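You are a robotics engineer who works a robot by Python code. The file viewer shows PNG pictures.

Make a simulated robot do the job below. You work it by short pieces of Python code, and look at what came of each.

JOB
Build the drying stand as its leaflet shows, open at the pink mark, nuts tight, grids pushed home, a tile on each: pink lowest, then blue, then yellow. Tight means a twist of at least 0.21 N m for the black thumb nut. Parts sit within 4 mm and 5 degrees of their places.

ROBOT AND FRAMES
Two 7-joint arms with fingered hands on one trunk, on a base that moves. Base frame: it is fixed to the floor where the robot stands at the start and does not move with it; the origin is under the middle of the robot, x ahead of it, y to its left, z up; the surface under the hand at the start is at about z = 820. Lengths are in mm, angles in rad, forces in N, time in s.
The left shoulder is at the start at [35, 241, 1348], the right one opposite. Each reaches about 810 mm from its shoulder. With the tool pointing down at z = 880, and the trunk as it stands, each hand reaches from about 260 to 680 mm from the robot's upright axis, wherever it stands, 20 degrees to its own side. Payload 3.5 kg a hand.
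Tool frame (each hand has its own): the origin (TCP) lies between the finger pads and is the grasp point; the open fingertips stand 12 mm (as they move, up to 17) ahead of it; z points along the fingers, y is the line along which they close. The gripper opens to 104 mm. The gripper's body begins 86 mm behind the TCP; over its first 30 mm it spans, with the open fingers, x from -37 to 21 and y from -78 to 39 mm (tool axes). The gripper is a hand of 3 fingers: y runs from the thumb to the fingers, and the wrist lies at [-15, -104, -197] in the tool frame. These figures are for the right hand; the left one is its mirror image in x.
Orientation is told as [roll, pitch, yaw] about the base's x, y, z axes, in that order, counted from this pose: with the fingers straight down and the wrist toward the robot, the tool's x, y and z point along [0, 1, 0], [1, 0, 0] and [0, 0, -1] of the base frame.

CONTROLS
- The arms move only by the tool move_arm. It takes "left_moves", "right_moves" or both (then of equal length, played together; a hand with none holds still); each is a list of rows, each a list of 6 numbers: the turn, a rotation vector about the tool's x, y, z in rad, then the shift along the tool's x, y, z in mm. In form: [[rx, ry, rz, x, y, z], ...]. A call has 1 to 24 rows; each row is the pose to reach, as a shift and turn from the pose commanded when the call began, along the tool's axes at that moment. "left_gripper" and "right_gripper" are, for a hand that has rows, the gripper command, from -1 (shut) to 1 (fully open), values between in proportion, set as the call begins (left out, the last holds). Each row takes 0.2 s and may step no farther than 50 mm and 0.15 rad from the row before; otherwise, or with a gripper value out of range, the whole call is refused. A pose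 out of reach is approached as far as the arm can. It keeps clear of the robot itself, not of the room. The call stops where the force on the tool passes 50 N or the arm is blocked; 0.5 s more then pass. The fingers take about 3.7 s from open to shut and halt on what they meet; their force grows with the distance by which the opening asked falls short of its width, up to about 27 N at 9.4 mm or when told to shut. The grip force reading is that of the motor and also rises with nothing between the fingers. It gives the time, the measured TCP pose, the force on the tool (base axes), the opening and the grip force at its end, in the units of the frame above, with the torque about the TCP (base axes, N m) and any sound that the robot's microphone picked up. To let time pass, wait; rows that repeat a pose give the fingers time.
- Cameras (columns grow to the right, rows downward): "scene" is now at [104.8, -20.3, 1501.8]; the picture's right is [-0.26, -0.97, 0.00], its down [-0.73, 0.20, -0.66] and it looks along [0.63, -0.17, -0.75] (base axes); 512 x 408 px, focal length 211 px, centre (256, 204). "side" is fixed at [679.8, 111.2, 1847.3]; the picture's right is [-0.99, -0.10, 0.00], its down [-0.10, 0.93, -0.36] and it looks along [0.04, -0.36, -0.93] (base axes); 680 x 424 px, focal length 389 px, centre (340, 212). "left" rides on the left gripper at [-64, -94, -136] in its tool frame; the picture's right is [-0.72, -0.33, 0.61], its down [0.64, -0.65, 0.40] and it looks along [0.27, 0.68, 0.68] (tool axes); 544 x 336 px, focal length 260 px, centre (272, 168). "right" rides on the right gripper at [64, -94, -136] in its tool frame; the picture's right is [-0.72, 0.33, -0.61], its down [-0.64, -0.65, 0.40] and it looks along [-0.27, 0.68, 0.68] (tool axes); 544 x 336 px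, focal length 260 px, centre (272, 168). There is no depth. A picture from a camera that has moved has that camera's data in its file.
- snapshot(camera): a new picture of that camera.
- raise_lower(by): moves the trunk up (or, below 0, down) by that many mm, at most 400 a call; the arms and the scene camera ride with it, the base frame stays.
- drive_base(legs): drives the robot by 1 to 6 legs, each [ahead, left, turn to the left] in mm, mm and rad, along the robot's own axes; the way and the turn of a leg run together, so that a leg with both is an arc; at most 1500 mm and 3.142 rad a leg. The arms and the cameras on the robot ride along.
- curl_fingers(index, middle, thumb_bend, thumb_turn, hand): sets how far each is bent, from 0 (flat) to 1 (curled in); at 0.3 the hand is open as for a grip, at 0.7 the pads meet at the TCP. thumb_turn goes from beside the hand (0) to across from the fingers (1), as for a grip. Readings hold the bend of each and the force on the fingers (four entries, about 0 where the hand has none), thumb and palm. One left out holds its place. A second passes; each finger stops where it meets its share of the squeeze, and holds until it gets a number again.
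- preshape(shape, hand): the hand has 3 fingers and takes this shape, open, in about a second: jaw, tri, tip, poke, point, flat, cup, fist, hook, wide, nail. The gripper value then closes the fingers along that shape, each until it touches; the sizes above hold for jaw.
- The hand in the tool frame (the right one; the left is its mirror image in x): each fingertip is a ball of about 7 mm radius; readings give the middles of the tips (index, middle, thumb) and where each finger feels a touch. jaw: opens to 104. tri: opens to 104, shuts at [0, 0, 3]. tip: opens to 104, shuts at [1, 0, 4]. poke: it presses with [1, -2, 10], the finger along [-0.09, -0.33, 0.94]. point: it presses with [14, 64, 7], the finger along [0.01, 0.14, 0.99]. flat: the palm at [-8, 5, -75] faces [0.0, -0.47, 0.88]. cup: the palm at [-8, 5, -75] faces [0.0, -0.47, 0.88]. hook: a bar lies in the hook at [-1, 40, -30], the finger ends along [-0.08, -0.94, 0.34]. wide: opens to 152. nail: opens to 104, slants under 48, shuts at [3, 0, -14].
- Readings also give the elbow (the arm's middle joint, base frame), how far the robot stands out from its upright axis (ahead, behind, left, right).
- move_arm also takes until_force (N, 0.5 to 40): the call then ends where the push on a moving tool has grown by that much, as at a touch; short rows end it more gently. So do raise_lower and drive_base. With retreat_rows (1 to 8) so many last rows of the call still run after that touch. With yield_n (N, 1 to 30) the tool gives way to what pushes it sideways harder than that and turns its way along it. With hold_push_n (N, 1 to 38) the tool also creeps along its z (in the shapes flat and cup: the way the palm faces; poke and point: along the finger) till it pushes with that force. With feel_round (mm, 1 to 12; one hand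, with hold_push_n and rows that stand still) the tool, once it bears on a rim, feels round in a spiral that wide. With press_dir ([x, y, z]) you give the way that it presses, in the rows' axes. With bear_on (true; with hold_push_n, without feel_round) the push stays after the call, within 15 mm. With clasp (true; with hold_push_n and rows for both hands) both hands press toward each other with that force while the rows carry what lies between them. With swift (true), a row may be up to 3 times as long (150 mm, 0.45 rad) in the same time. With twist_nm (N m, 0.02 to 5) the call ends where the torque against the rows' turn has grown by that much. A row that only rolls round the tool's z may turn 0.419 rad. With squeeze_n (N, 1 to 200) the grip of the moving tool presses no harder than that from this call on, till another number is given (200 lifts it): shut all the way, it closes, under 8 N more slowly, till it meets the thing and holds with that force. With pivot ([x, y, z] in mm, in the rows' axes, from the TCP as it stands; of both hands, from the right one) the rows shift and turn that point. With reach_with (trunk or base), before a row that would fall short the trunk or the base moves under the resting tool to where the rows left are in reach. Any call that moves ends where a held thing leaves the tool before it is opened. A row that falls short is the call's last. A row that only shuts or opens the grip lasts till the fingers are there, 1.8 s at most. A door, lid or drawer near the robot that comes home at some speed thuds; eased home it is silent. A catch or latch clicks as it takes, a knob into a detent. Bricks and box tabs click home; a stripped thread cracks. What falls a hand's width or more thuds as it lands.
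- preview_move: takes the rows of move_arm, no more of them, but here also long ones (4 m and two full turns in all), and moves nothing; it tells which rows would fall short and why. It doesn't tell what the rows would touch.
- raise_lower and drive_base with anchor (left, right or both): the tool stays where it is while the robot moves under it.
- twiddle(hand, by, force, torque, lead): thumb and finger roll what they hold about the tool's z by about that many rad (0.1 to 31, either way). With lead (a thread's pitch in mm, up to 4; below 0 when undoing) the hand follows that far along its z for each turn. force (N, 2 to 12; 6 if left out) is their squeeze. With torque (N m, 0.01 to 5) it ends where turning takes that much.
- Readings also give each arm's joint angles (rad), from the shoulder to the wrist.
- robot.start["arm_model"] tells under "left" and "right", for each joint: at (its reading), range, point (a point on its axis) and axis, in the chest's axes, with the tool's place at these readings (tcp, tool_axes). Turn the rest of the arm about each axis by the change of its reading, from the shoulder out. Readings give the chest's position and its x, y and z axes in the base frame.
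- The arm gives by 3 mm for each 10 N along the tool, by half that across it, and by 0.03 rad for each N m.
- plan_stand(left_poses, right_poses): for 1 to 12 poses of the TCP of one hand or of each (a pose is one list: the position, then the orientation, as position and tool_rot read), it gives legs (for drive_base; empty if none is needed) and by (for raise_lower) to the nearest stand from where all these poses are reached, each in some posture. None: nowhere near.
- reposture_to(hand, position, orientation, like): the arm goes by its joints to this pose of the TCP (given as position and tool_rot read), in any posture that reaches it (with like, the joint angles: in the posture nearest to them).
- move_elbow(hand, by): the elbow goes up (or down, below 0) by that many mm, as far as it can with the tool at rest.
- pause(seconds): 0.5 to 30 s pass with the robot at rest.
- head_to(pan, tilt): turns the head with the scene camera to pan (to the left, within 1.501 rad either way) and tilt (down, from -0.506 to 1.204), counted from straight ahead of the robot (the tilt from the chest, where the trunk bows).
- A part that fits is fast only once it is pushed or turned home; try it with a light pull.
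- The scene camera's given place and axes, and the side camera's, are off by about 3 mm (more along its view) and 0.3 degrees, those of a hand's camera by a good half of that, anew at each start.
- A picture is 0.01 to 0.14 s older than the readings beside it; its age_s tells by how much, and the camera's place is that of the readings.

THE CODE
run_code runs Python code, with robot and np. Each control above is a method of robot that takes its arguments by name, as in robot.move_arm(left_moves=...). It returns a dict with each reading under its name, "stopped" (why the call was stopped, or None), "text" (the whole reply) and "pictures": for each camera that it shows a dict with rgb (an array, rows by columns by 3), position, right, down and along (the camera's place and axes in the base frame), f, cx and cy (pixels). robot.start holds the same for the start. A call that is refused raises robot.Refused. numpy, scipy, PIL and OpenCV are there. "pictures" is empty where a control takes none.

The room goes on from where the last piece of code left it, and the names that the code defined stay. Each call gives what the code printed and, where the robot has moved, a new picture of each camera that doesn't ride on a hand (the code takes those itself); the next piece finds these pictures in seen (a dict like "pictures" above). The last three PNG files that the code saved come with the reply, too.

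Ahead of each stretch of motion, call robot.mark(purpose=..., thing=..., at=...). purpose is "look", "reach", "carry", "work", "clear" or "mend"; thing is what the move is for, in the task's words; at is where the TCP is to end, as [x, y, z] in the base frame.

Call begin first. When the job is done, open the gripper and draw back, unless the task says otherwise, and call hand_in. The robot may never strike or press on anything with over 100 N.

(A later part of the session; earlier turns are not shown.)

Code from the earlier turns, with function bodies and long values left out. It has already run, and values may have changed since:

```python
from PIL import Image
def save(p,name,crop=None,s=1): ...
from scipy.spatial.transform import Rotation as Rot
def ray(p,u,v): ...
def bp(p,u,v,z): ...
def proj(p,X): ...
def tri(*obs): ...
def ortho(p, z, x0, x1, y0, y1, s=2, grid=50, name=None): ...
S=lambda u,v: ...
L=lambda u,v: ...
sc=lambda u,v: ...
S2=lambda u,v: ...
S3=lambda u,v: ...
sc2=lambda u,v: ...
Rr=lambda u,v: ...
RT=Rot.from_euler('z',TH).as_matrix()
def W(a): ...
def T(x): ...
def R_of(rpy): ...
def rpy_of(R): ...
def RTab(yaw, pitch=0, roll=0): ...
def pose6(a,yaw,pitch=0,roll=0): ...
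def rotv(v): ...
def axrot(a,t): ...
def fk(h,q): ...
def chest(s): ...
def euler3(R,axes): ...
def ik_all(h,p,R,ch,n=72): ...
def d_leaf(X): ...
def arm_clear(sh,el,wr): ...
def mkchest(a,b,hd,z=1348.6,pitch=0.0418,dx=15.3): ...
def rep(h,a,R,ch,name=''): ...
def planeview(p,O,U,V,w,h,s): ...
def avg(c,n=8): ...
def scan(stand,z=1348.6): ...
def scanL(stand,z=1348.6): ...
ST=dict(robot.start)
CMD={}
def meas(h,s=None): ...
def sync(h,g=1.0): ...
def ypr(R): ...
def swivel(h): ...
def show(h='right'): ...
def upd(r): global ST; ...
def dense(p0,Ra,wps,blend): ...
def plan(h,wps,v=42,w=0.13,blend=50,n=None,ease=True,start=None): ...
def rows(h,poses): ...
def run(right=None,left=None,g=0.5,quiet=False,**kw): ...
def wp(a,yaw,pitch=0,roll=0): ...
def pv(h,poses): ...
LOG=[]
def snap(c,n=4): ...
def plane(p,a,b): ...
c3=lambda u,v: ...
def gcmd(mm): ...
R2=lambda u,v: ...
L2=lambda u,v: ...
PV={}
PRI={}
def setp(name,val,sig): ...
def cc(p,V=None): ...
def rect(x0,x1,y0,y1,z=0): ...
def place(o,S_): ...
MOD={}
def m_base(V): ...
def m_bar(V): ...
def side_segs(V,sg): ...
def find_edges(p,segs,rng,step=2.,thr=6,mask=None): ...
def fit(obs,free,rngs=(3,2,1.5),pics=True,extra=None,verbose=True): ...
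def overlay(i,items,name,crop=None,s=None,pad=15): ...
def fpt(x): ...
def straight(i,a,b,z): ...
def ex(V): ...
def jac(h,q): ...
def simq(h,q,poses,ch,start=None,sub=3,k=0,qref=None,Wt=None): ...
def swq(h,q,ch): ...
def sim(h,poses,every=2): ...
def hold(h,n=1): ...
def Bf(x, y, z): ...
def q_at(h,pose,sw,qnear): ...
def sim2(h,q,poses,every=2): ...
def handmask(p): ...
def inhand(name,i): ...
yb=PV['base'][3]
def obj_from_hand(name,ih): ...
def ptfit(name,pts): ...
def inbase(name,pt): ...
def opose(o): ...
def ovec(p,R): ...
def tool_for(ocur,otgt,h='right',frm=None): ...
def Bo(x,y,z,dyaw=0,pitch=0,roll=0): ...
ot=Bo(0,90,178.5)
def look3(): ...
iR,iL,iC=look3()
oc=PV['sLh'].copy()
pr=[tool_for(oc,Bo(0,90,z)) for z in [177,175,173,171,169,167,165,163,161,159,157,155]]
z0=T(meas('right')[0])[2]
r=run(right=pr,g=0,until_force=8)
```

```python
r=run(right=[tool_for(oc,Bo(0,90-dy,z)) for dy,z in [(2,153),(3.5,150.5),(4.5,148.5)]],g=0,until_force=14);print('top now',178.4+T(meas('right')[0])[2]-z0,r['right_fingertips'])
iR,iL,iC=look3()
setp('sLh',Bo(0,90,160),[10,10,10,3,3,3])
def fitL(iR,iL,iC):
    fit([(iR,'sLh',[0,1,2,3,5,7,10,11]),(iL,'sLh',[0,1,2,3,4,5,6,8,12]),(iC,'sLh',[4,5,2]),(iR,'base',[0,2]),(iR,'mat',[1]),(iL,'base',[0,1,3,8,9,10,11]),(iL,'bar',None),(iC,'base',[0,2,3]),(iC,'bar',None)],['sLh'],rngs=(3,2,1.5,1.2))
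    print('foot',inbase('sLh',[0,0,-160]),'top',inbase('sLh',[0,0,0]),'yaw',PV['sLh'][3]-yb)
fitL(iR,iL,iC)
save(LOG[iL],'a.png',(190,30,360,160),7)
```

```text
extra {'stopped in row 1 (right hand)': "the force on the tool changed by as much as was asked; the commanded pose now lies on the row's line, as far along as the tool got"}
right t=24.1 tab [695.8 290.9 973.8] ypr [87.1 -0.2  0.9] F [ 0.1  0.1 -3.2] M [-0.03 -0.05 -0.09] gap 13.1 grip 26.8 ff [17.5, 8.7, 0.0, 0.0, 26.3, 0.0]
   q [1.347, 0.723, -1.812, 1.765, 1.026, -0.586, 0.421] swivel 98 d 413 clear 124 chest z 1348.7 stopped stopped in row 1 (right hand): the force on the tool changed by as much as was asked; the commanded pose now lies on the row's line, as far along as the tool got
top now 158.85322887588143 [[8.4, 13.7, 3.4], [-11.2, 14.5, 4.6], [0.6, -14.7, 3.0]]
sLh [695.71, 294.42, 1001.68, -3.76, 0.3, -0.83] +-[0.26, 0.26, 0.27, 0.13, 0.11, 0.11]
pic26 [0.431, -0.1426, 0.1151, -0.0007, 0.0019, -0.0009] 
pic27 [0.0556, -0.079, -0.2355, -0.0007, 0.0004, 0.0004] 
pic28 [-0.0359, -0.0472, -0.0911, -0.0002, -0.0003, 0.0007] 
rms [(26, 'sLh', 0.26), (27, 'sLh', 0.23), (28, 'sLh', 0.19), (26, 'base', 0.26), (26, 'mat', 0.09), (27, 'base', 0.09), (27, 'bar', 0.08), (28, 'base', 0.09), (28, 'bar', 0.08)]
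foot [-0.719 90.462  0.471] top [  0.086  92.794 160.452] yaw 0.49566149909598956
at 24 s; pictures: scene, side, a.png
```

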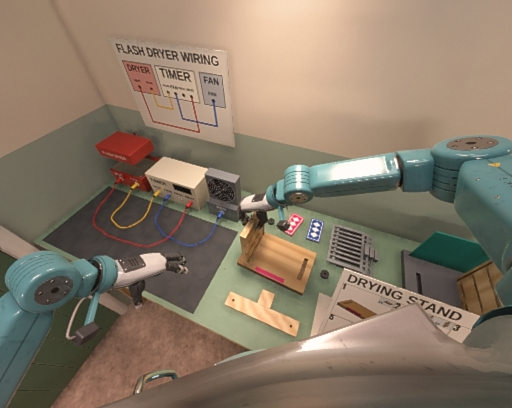

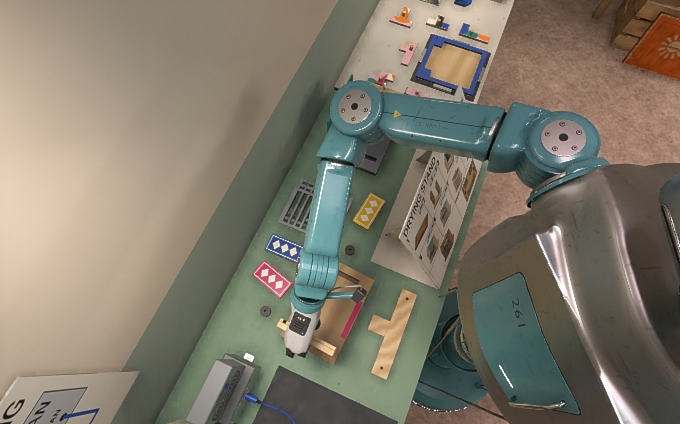

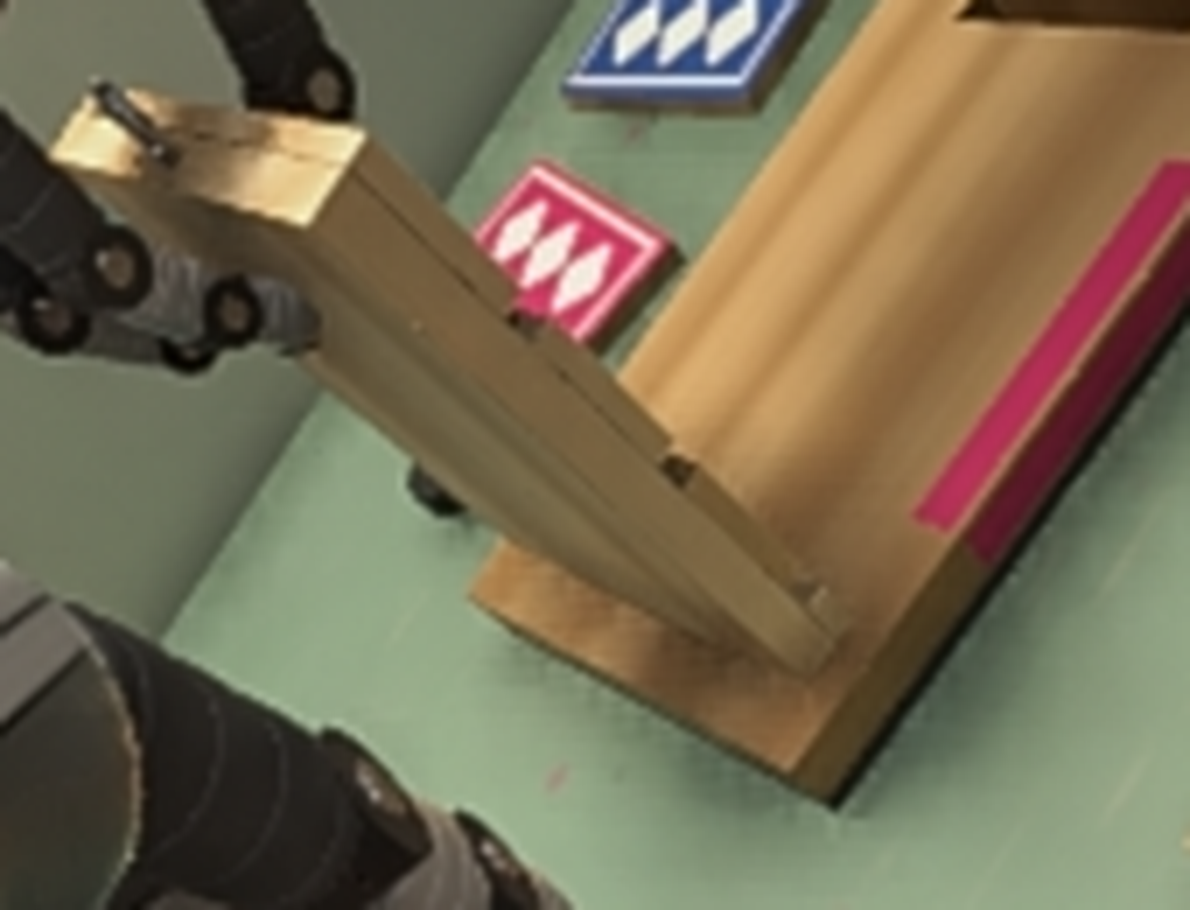

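```python
oc=PV['sLh'].copy()
tp=tool_for(oc,Bo(0,90,162))
r=run(right=[tp,tp,tp],g=0);print(r.get('right_mean force'))
iR,iL,iC=look3();fitL(iR,iL,iC)
setp('base6',list(PV['base'])+[0,0],[10,10,10,3,3,3])
MOD['base6']=lambda V:m_base({**V,'base':V['base6']})
fit([(iR,'base6',[0,2]),(iL,'base6',[0,1,3,8,9,10,11]),(iC,'base6',[0,2,3])],['base6'],pics=False)
```

```text
off by [-1.464  1.114 -1.265]
right t=24.8 tab [694.1 289.7 974. ] ypr [86.9 -1.   0.6] F [ 1.   0.2 -2.6] M [-0.04 -0.   -0.08] gap 13.1 grip 26.9 ff [17.1, 9.0, 0.0, 0.0, 26.2, 0.0]
   q [1.335, 0.738, -1.803, 1.787, 0.986, -0.585, 0.447] swivel 97 d 409 clear 121 chest z 1347.7 stopped None
[0.3, -0.15, -3.17]
sLh [692.79, 292.98, 1004.65, -3.74, -1.02, -0.38] +-[0.24, 0.24, 0.26, 0.13, 0.09, 0.1]
pic29 [-0.1416, 0.0265, 0.0547, -0.0003, 0.0004, -0.0005] 
pic30 [0.0261, -0.0829, -0.251, -0.0003, 0.0007, 0.0004] 
pic31 [-0.1158, -0.004, -0.1579, -0.0004, -0.0004, 0.0002] 
rms [(29, 'sLh', 0.21), (30, 'sLh', 0.19), (31, 'sLh', 0.15), (29, 'base', 0.28), (29, 'mat', 0.06), (30, 'base', 0.07), (30, 'bar', 0.07), (31, 'base', 0.1), (31, 'bar', 0.08)]
foot [ 0.15  90.109  3.448] top [ -2.72   91.148 163.419] yaw 0.5145558190370769
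base6 [688.84, 201.68, 840.89, -4.18, -0.04, -0.12] +-[0.18, 0.28, 0.32, 0.17, 0.24, 0.2]
rms [(29, 'base6', 0.22), (30, 'base6', 0.07), (31, 'base6', 0.13)]
at 25 s; pictures: scene, side
```

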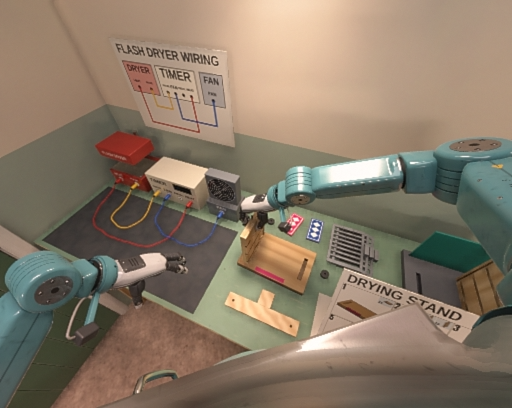

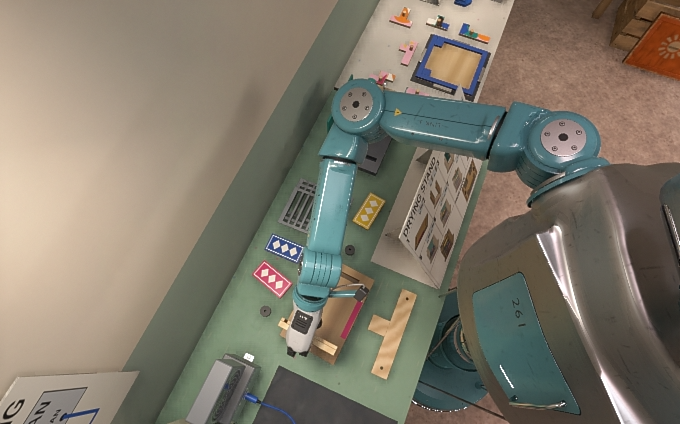

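```python
def cmp(ids,crop,name,s=4,axis=1):
    A=np.concatenate([LOG[i]['rgb'][crop[1]:crop[3],crop[0]:crop[2]] for i in ids],axis)
    Image.fromarray(A).resize((int(A.shape[1]*s),int(A.shape[0]*s)),Image.BICUBIC).save(name)
print(ST['right_fingertips'],ST.get('right_touch'))
cmp([23,26,29],(110,110,370,305),'a.png',3,0)
cmp([24,27,30],(190,35,345,150),'b.png',5,0)
print([LOG[i]['sd'] for i in range(23,32)])
```

```text
[[8.4, 13.7, 3.4], [-11.2, 14.5, 4.6], [0.6, -14.7, 3.0]] [[8.3, 10.1, 2.7], [-10.6, 10.1, 4.2], [1.1, -9.7, 3.3]]
[np.float64(3.1435365265871043), np.float64(6.5138884688670435), np.float64(0.6019240172245433), np.float64(4.24148973243944), np.float64(4.20716056115073), np.float64(0.6019917747354201), np.float64(2.610639197659344), np.float64(2.1791252137558406), np.float64(0.6031867133774607)]
at 25 s; pictures: a.png, b.png
```

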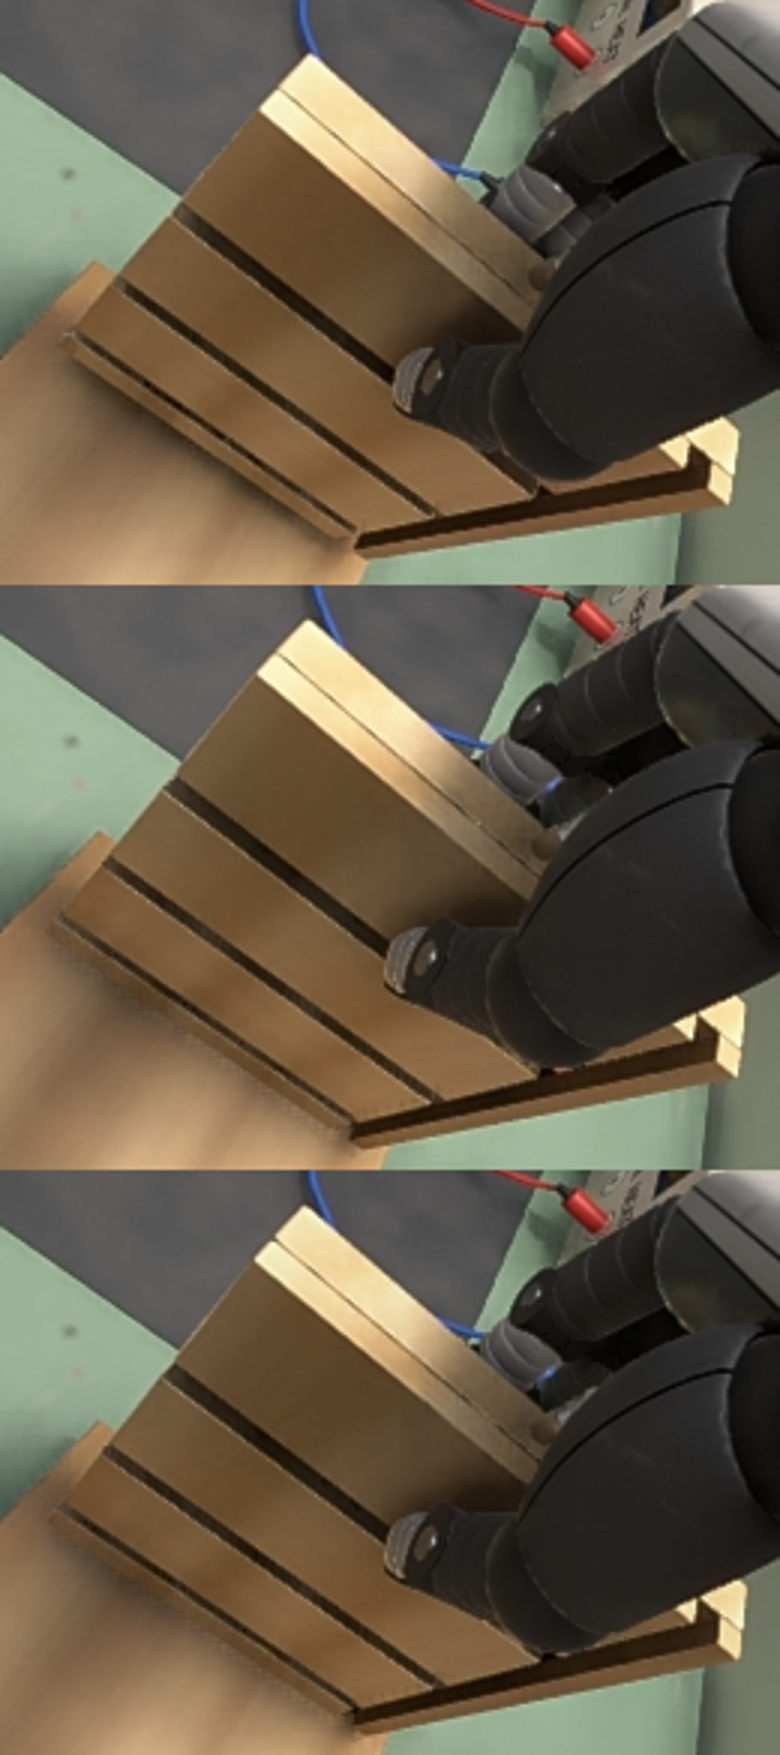

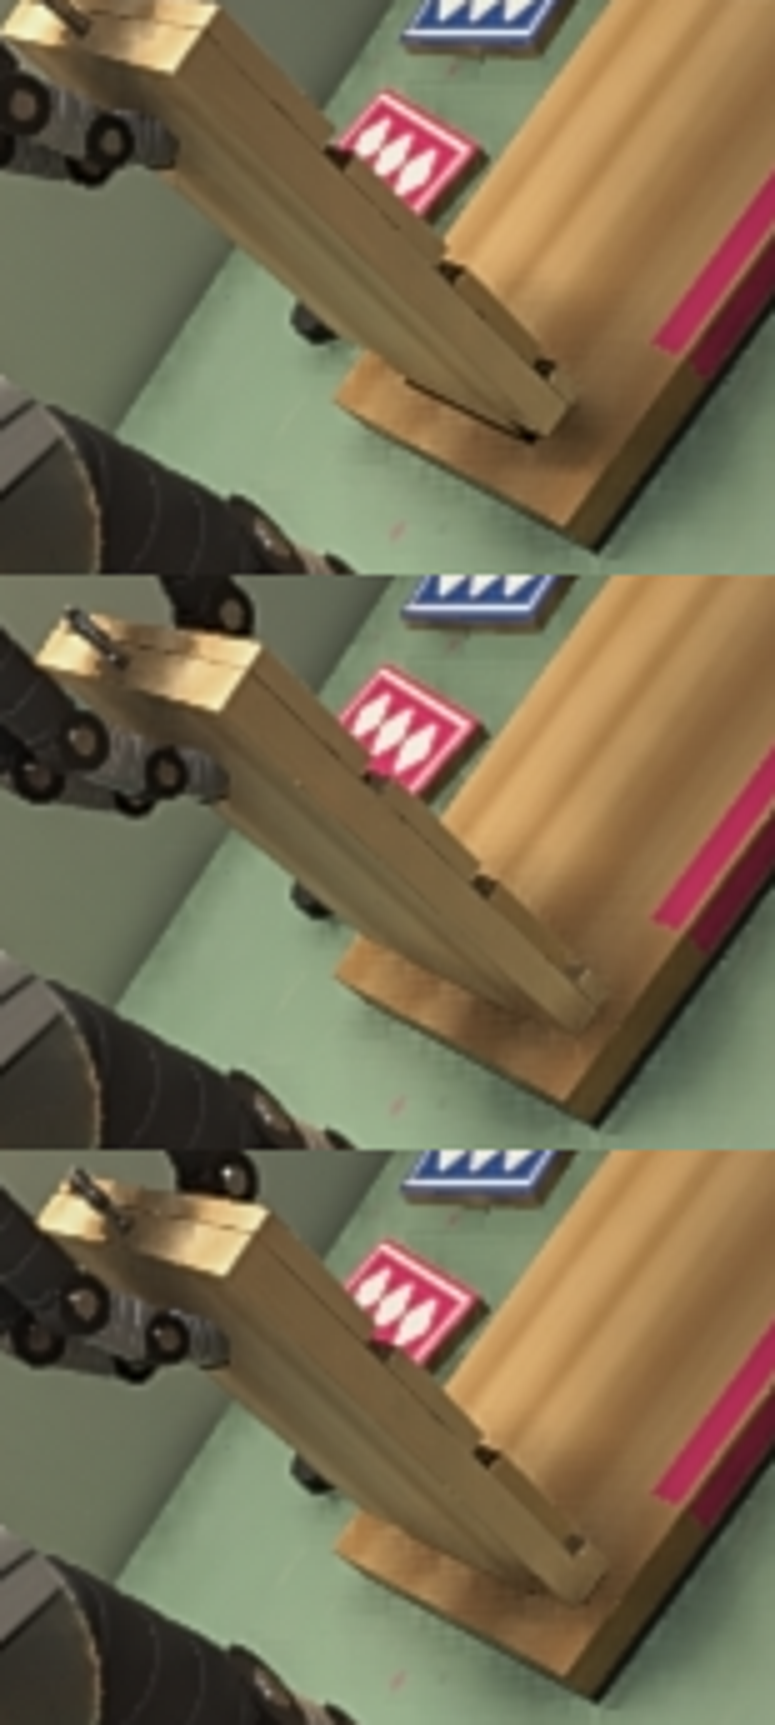

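```python
tp=wp([695.3,289.0,972.0],86.3,-0.3,0.8)
r=run(right=plan('right',[tp],n=2,ease=False),g=0)
robot.mark(purpose='clear',thing='left side panel',at=W([695,289,1050]).tolist())
r=run(right=hold('right'),right_gripper=gcmd(42),g=0)
robot.mark(purpose='reach',thing='right side panel',at=W([769.3,-352,974]).tolist())
pr=plan('right',[wp([695.3,289,1075],86.3),wp([769.3,-352,1075],89.8),wp([769.3,-352,1050],89.8)],blend=[30,25])
sim('right',pr);pv('right',pr)
```

```text
off by [1.156 1.684 0.297]
right t=25.6 tab [696.5 290.7 972.3] ypr [86.8 -0.5  0.8] F [ 0.6 -1.  -1.7] M [ 0.02 -0.02 -0.05] gap 13.1 grip 27.0 ff [17.3, 9.0, 0.0, 0.1, 26.4, 0.0]
   q [1.339, 0.726, -1.806, 1.768, 1.007, -0.586, 0.435] swivel 98 d 413 clear 123 chest z 1347.7 stopped None
right t=27.1 tab [695.2 289.6 972.3] ypr [86.2 -0.4  0.8] F [0.7 0.2 0. ] M [ 0.03 -0.01 -0.02] gap 41.6 grip 0.0 ff [0.0, 0.0, 0.1, 0.1, 0.0, 0.1]
   q [1.333, 0.728, -1.801, 1.775, 0.99, -0.595, 0.456] swivel 97 d 411 clear 121 chest z 1347.7 stopped None
sim sw/d/clear/margin 96/386/159/0.62 96/348/169/0.46 96/317/156/0.32 96/304/162/0.27 97/311/168/0.30 96/338/170/0.41 95/380/166/0.48 95/432/164/0.45 95/492/166/0.49 99/525/155/0.51 [ 1.75  2.   -1.98  1.09  2.27 -1.5  -1.94]
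20 rows: every row is in reach
at 27 s; pictures: scene, side
```

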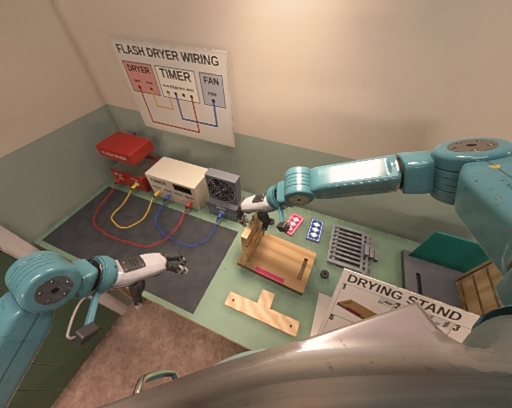

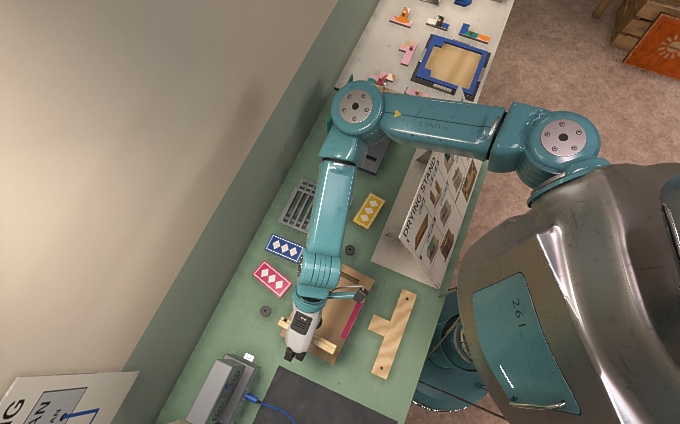

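```python
iR,iL,iC=look3();setp('sLh',Bo(0,90,161),[10,10,10,3,3,3]);fitL(iR,iL,iC)
cmp([27,30,iL],(190,35,345,150),'b.png',5,0)
overlay(iR,['sLh','base'],'a.png')
```

```text
sLh [694.7, 291.95, 1001.81, -3.83, -0.14, 0.01] +-[0.23, 0.24, 0.26, 0.12, 0.1, 0.1]
pic32 [-0.1571, 0.4115, -0.0541, -0.0005, 0.0008, -0.0005] 
pic33 [-0.0908, 0.0427, -0.3059, -0.0004, 0.0007, 0.0] 
pic34 [-0.0907, 0.0443, -0.1133, -0.0005, -0.0004, 0.0002] 
rms [(32, 'sLh', 0.18), (33, 'sLh', 0.17), (34, 'sLh', 0.25), (32, 'base', 0.17), (32, 'mat', 0.08), (33, 'base', 0.07), (33, 'bar', 0.08), (34, 'base', 0.09), (34, 'bar', 0.06)]
foot [-0.349 90.278  0.577] top [ -0.739  90.255 160.577] yaw 0.42543021596453556
at 27 s; pictures: b.png, a.png
```

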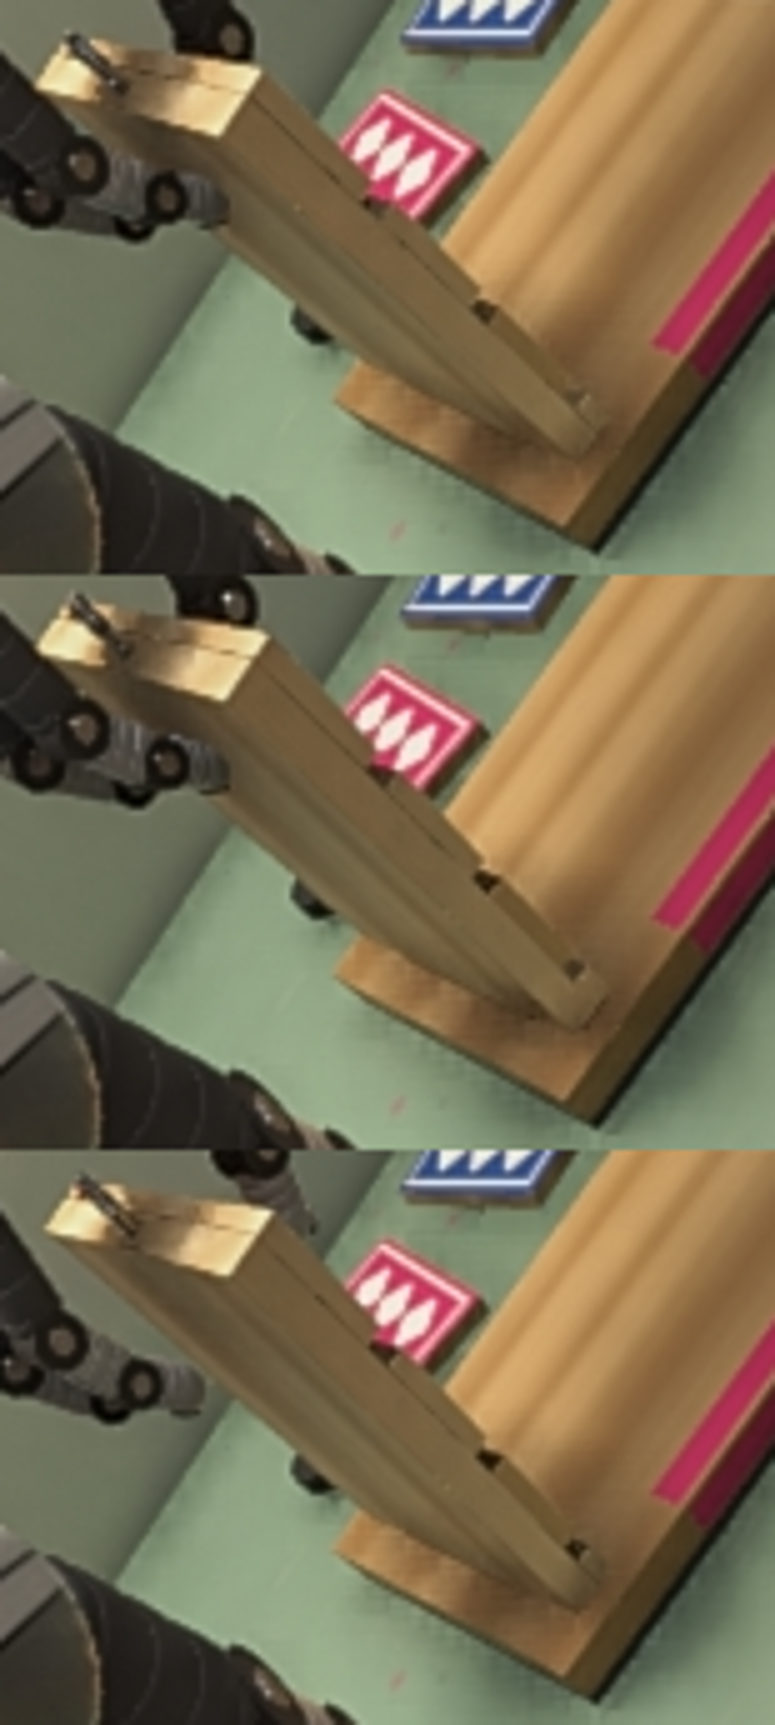

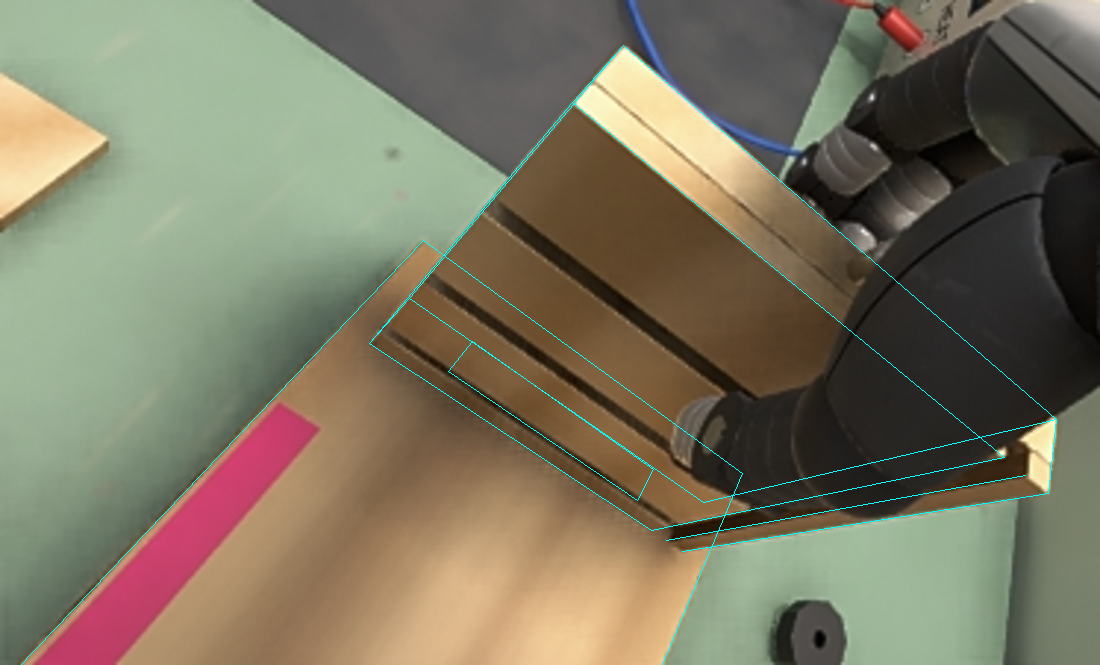

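```python
PV['sLf']=PV['sLh'].copy()
pr=plan('right',[wp([695.3,289,1075],86.3),wp([769.3,-352,1075],89.8),wp([769.3,-352,975],89.8)],blend=[30,30])
sim('right',pr)
r=run(right=pr,g=.4)
pR=snap('right');handmask(pR);iR=pR['id'];print(iR)
overlay(iR,['sR'],'a.png',crop=(0,0,544,336),s=2.5)
```

```text
sim sw/d/clear/margin 97/400/134/0.69 95/368/181/0.54 96/328/158/0.37 96/306/160/0.28 97/306/166/0.28 96/328/171/0.37 96/367/167/0.51 95/420/164/0.45 95/481/166/0.48 102/529/144/0.49 111/544/113/0.13 [ 1.99  1.92 -2.44  0.93  2.4  -1.38 -2.12]
  off by [ 3.076 -0.524  0.919]
right t=31.6 tab [ 772.4 -352.5  975.9] ypr [90.2  0.1  0.1] F [-0.3 -0.1 -0.5] M [-0.01 -0.    0.01] gap 41.9 grip 0.2 ff [0.0, 0.1, 0.0, 0.0, 0.1, 0.0]
   q [2.037, 1.909, -2.461, 0.897, 2.386, -1.398, -2.121] swivel 110 d 548 clear 113 chest z 1347.7 stopped None
35
at 32 s; pictures: scene, side, a.png
```

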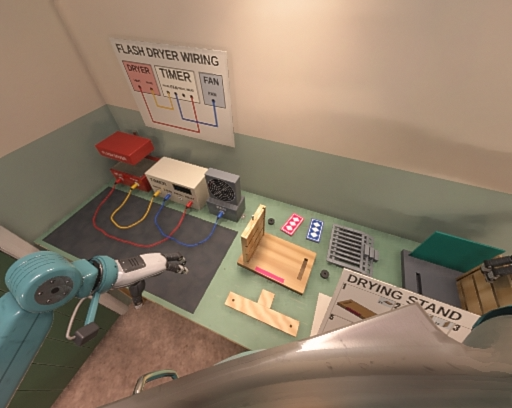

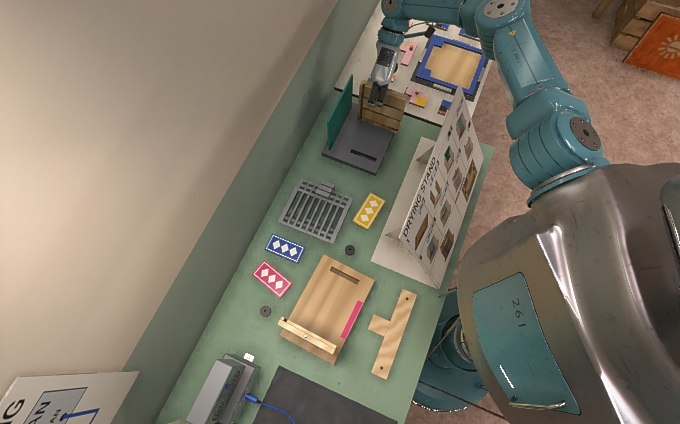

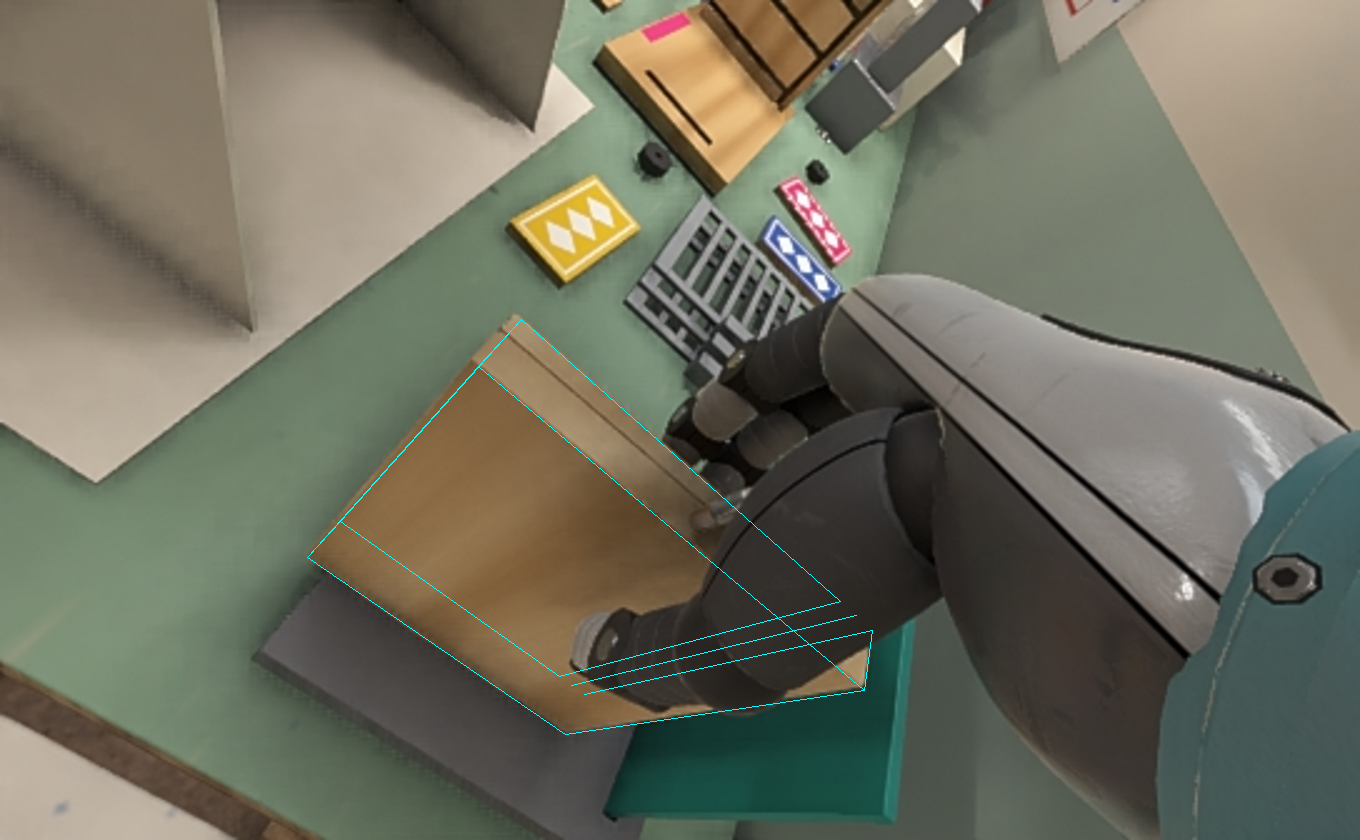

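```python
r=run(right=[(CMD['right'][0]+W([-3,0,-1]),CMD['right'][1])],right_gripper=-1,g=0);print(r['right_fingertips'])
pR=snap('right');handmask(pR);iR=pR['id']
setp('sRh',PV['sR'],[10,10,1.5,3,1,1]);MOD['sRh']=lambda V:place(V['sRh'],side_segs(V,-1))
fit([(iR,'sRh',[0,1,2,3,4,6,8])],['sRh'],pics=False,rngs=(3,2,1.2))
oc=PV['sRh'].copy();frm=meas('right')
robot.mark(purpose='carry',thing='right side panel',at=W(Bf(0,-86.75,135.5)).tolist())
p0=T(CMD['right'][0]);Rn=CMD['right'][1]
pr=plan('right',[(W(p0+[0,0,20]),Rn)],v=10,ease=False)
t1=tool_for(oc,Bo(0,-90,225),frm=frm);t2=tool_for(oc,Bo(0,-90,183),frm=frm)
pr+=plan('right',[(W(p0+[0,0,68]),Rn),t1,t2],blend=[40,30],start=pr[-1],v=40)
sim('right',pr)
r=run(right=pr,g=.3);print(r['right_fingertips'])
iR,iL,iC=look3();iS=snap('side')['id']
obj_from_hand('sRh',(frm[1].T@(opose(oc)[0]-frm[0]),frm[1].T@opose(oc)[1]))
overlay(iR,[('sRh',[0,1,2,3,4,6,8]),'base','bar'],'a.png');overlay(iL,['sRh','base'],'b.png');overlay(iC,['sRh','base'],'c.png')
```

```text
right t=32.3 tab [ 768.6 -352.4  974.8] ypr [90.2  0.1  0.1] F [-0.9 -0.1 -1. ] M [-0.    0.01  0.02] gap 28.5 grip 0.0 ff [0.0, 0.0, 0.0, 0.0, 0.1, 0.1]
   q [2.014, 1.923, -2.436, 0.923, 2.377, -1.388, -2.114] swivel 110 d 545 clear 112 chest z 1347.7 stopped None
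[[5.8, 21.9, 4.0], [-10.8, 21.6, 4.3], [0.0, -21.0, 2.5]]
sRh [767.96, -355.15, 998.95, -0.12, 0.28, -0.07] +-[0.11, 0.2, 0.22, 0.15, 0.12, 0.09]
rms [(36, 'sRh', 0.2)]
sim sw/d/clear/margin 108/540/116/0.21 103/532/135/0.41 98/473/143/0.47 98/413/141/0.44 99/360/141/0.49 101/318/133/0.33 101/291/123/0.22 100/284/114/0.19 104/303/79/0.27 [ 1.44  1.32 -1.97  2.25  0.95 -0.53  0.31]
right t=36.3 tab [ 684.7  115.5 1000.5] ypr [86.3  0.3 -0.1] F [-0.3  0.6 -0.1] M [-0.01 -0.03  0.03] gap 0.2 grip 3.1 ff [0.1, 0.0, 0.0, 0.0, 0.0, 0.0]
   q [1.443, 1.319, -1.97, 2.234, 0.986, -0.536, 0.276] swivel 104 d 307 clear 82 chest z 1347.6 stopped None
[[5.4, 5.4, 4.3], [-10.6, 2.3, 4.4], [0.4, -3.7, 2.3]]
at 36 s; pictures: scene, side, a.png, b.png, c.png
```

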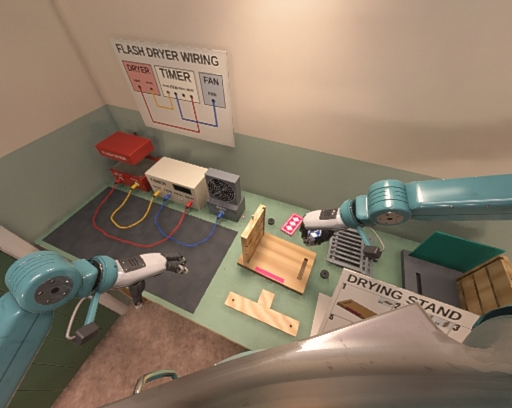

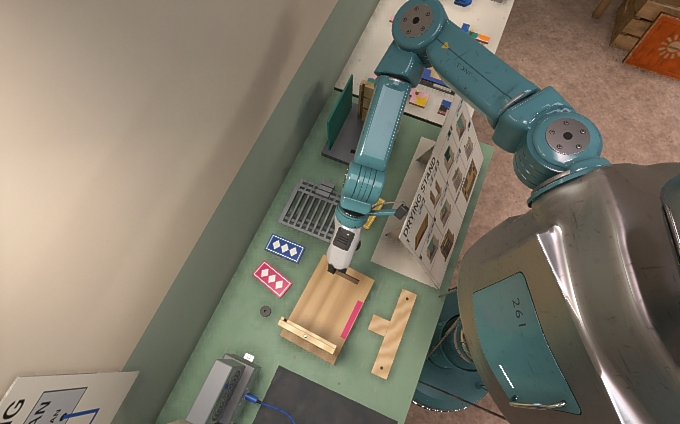

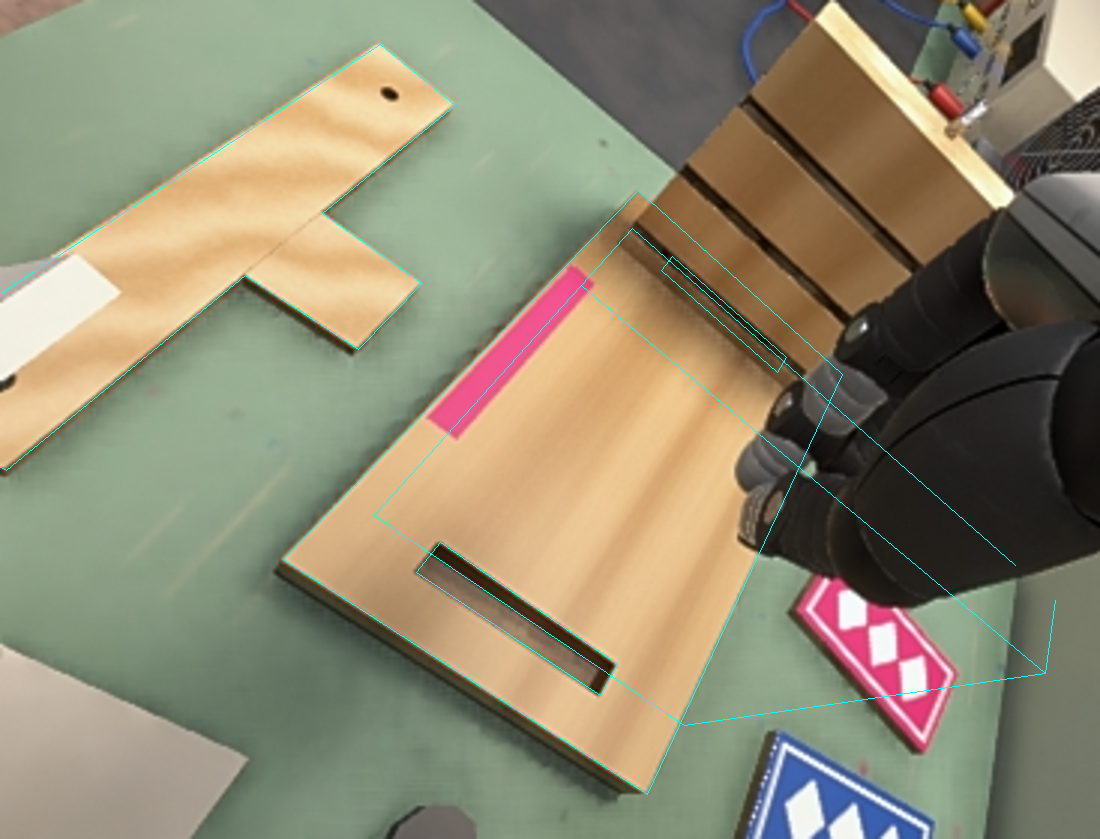

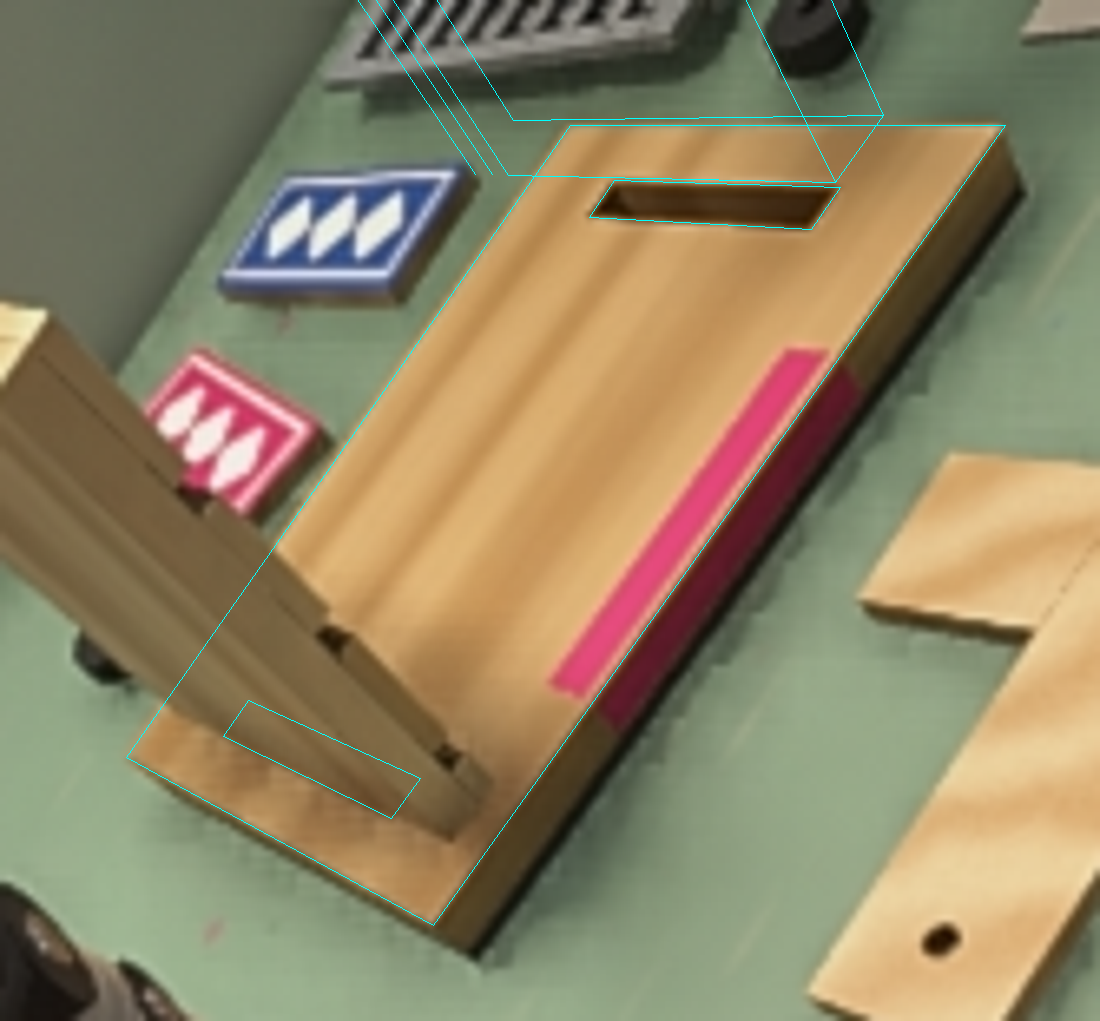

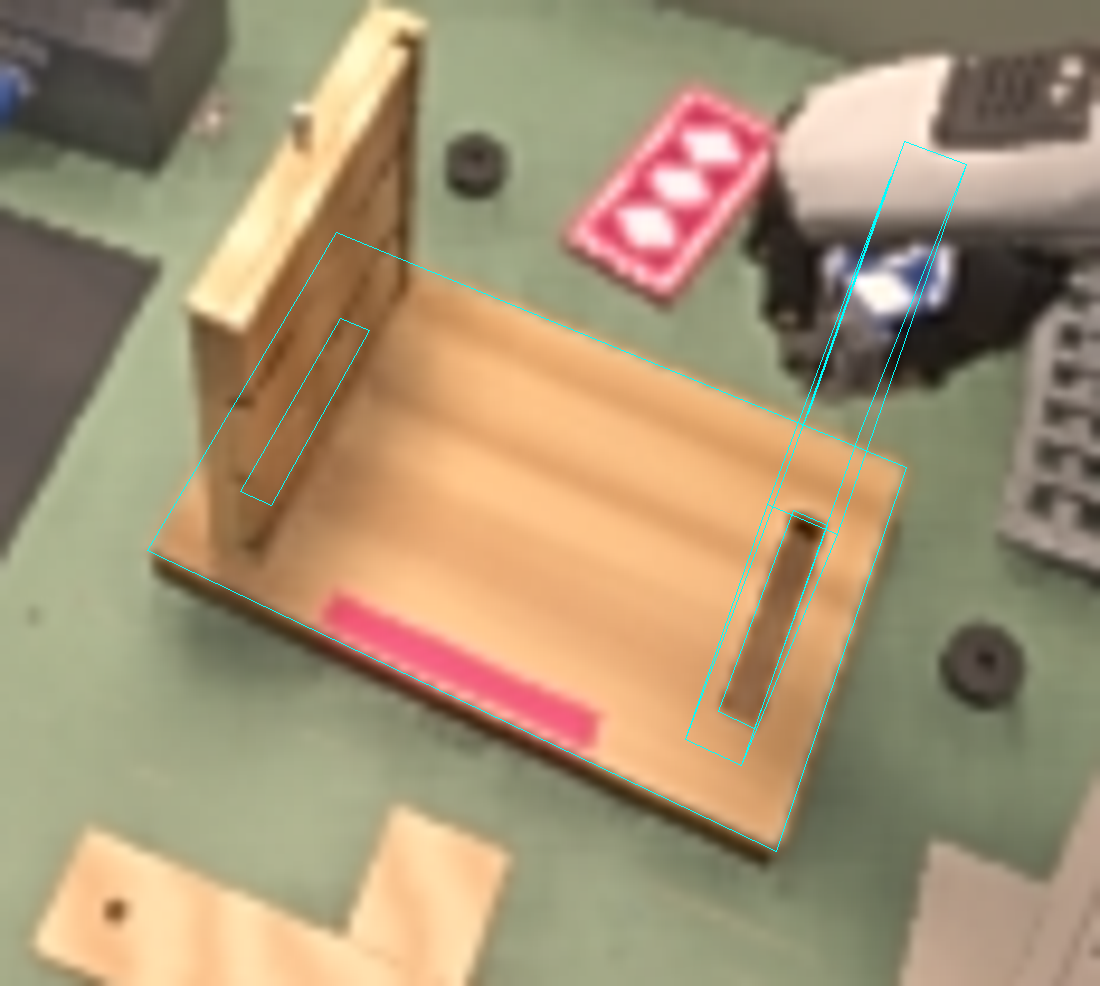

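```python
print(iR,iL,iC,iS)
cmp([13,iS],(310,70,420,180),'a.png',6,1)
save(LOG[iR],'b.png',None,2.5)
C=lambda i,u,v:(cc(LOG[i]),u,v)
X,e=tri(C(0,240+78/7,160+73/7),C(1,240+795/5,165+362/5),C(5,246/2,76/2),C(16,105/2.5,38/2.5));print(T(X),e)
X,e=tri(C(0,240+1064/7,160+103/7),C(1,390+350/5,70+68/5));print(T(X),e)
print('cam',T(cc(LOG[iR])['position']),T(LOG[iR]['position']))
save(LOG[iS],'c.png',(320,180,440,280),9)
```

```text
37 38 39 40
[ 594.921   44.817 1085.442] [0.6498176350297364, 0.6320531712480527, 0.08002058462531657, 0.24602023763718525]
[ 593.108 -374.151 1083.936] [0.8229021666875449, 0.8229021666875542]
cam [ 612.716   23.27  1140.495] [ 614.37    25.973 1136.4  ]
at 36 s; pictures: a.png, b.png, c.png
```

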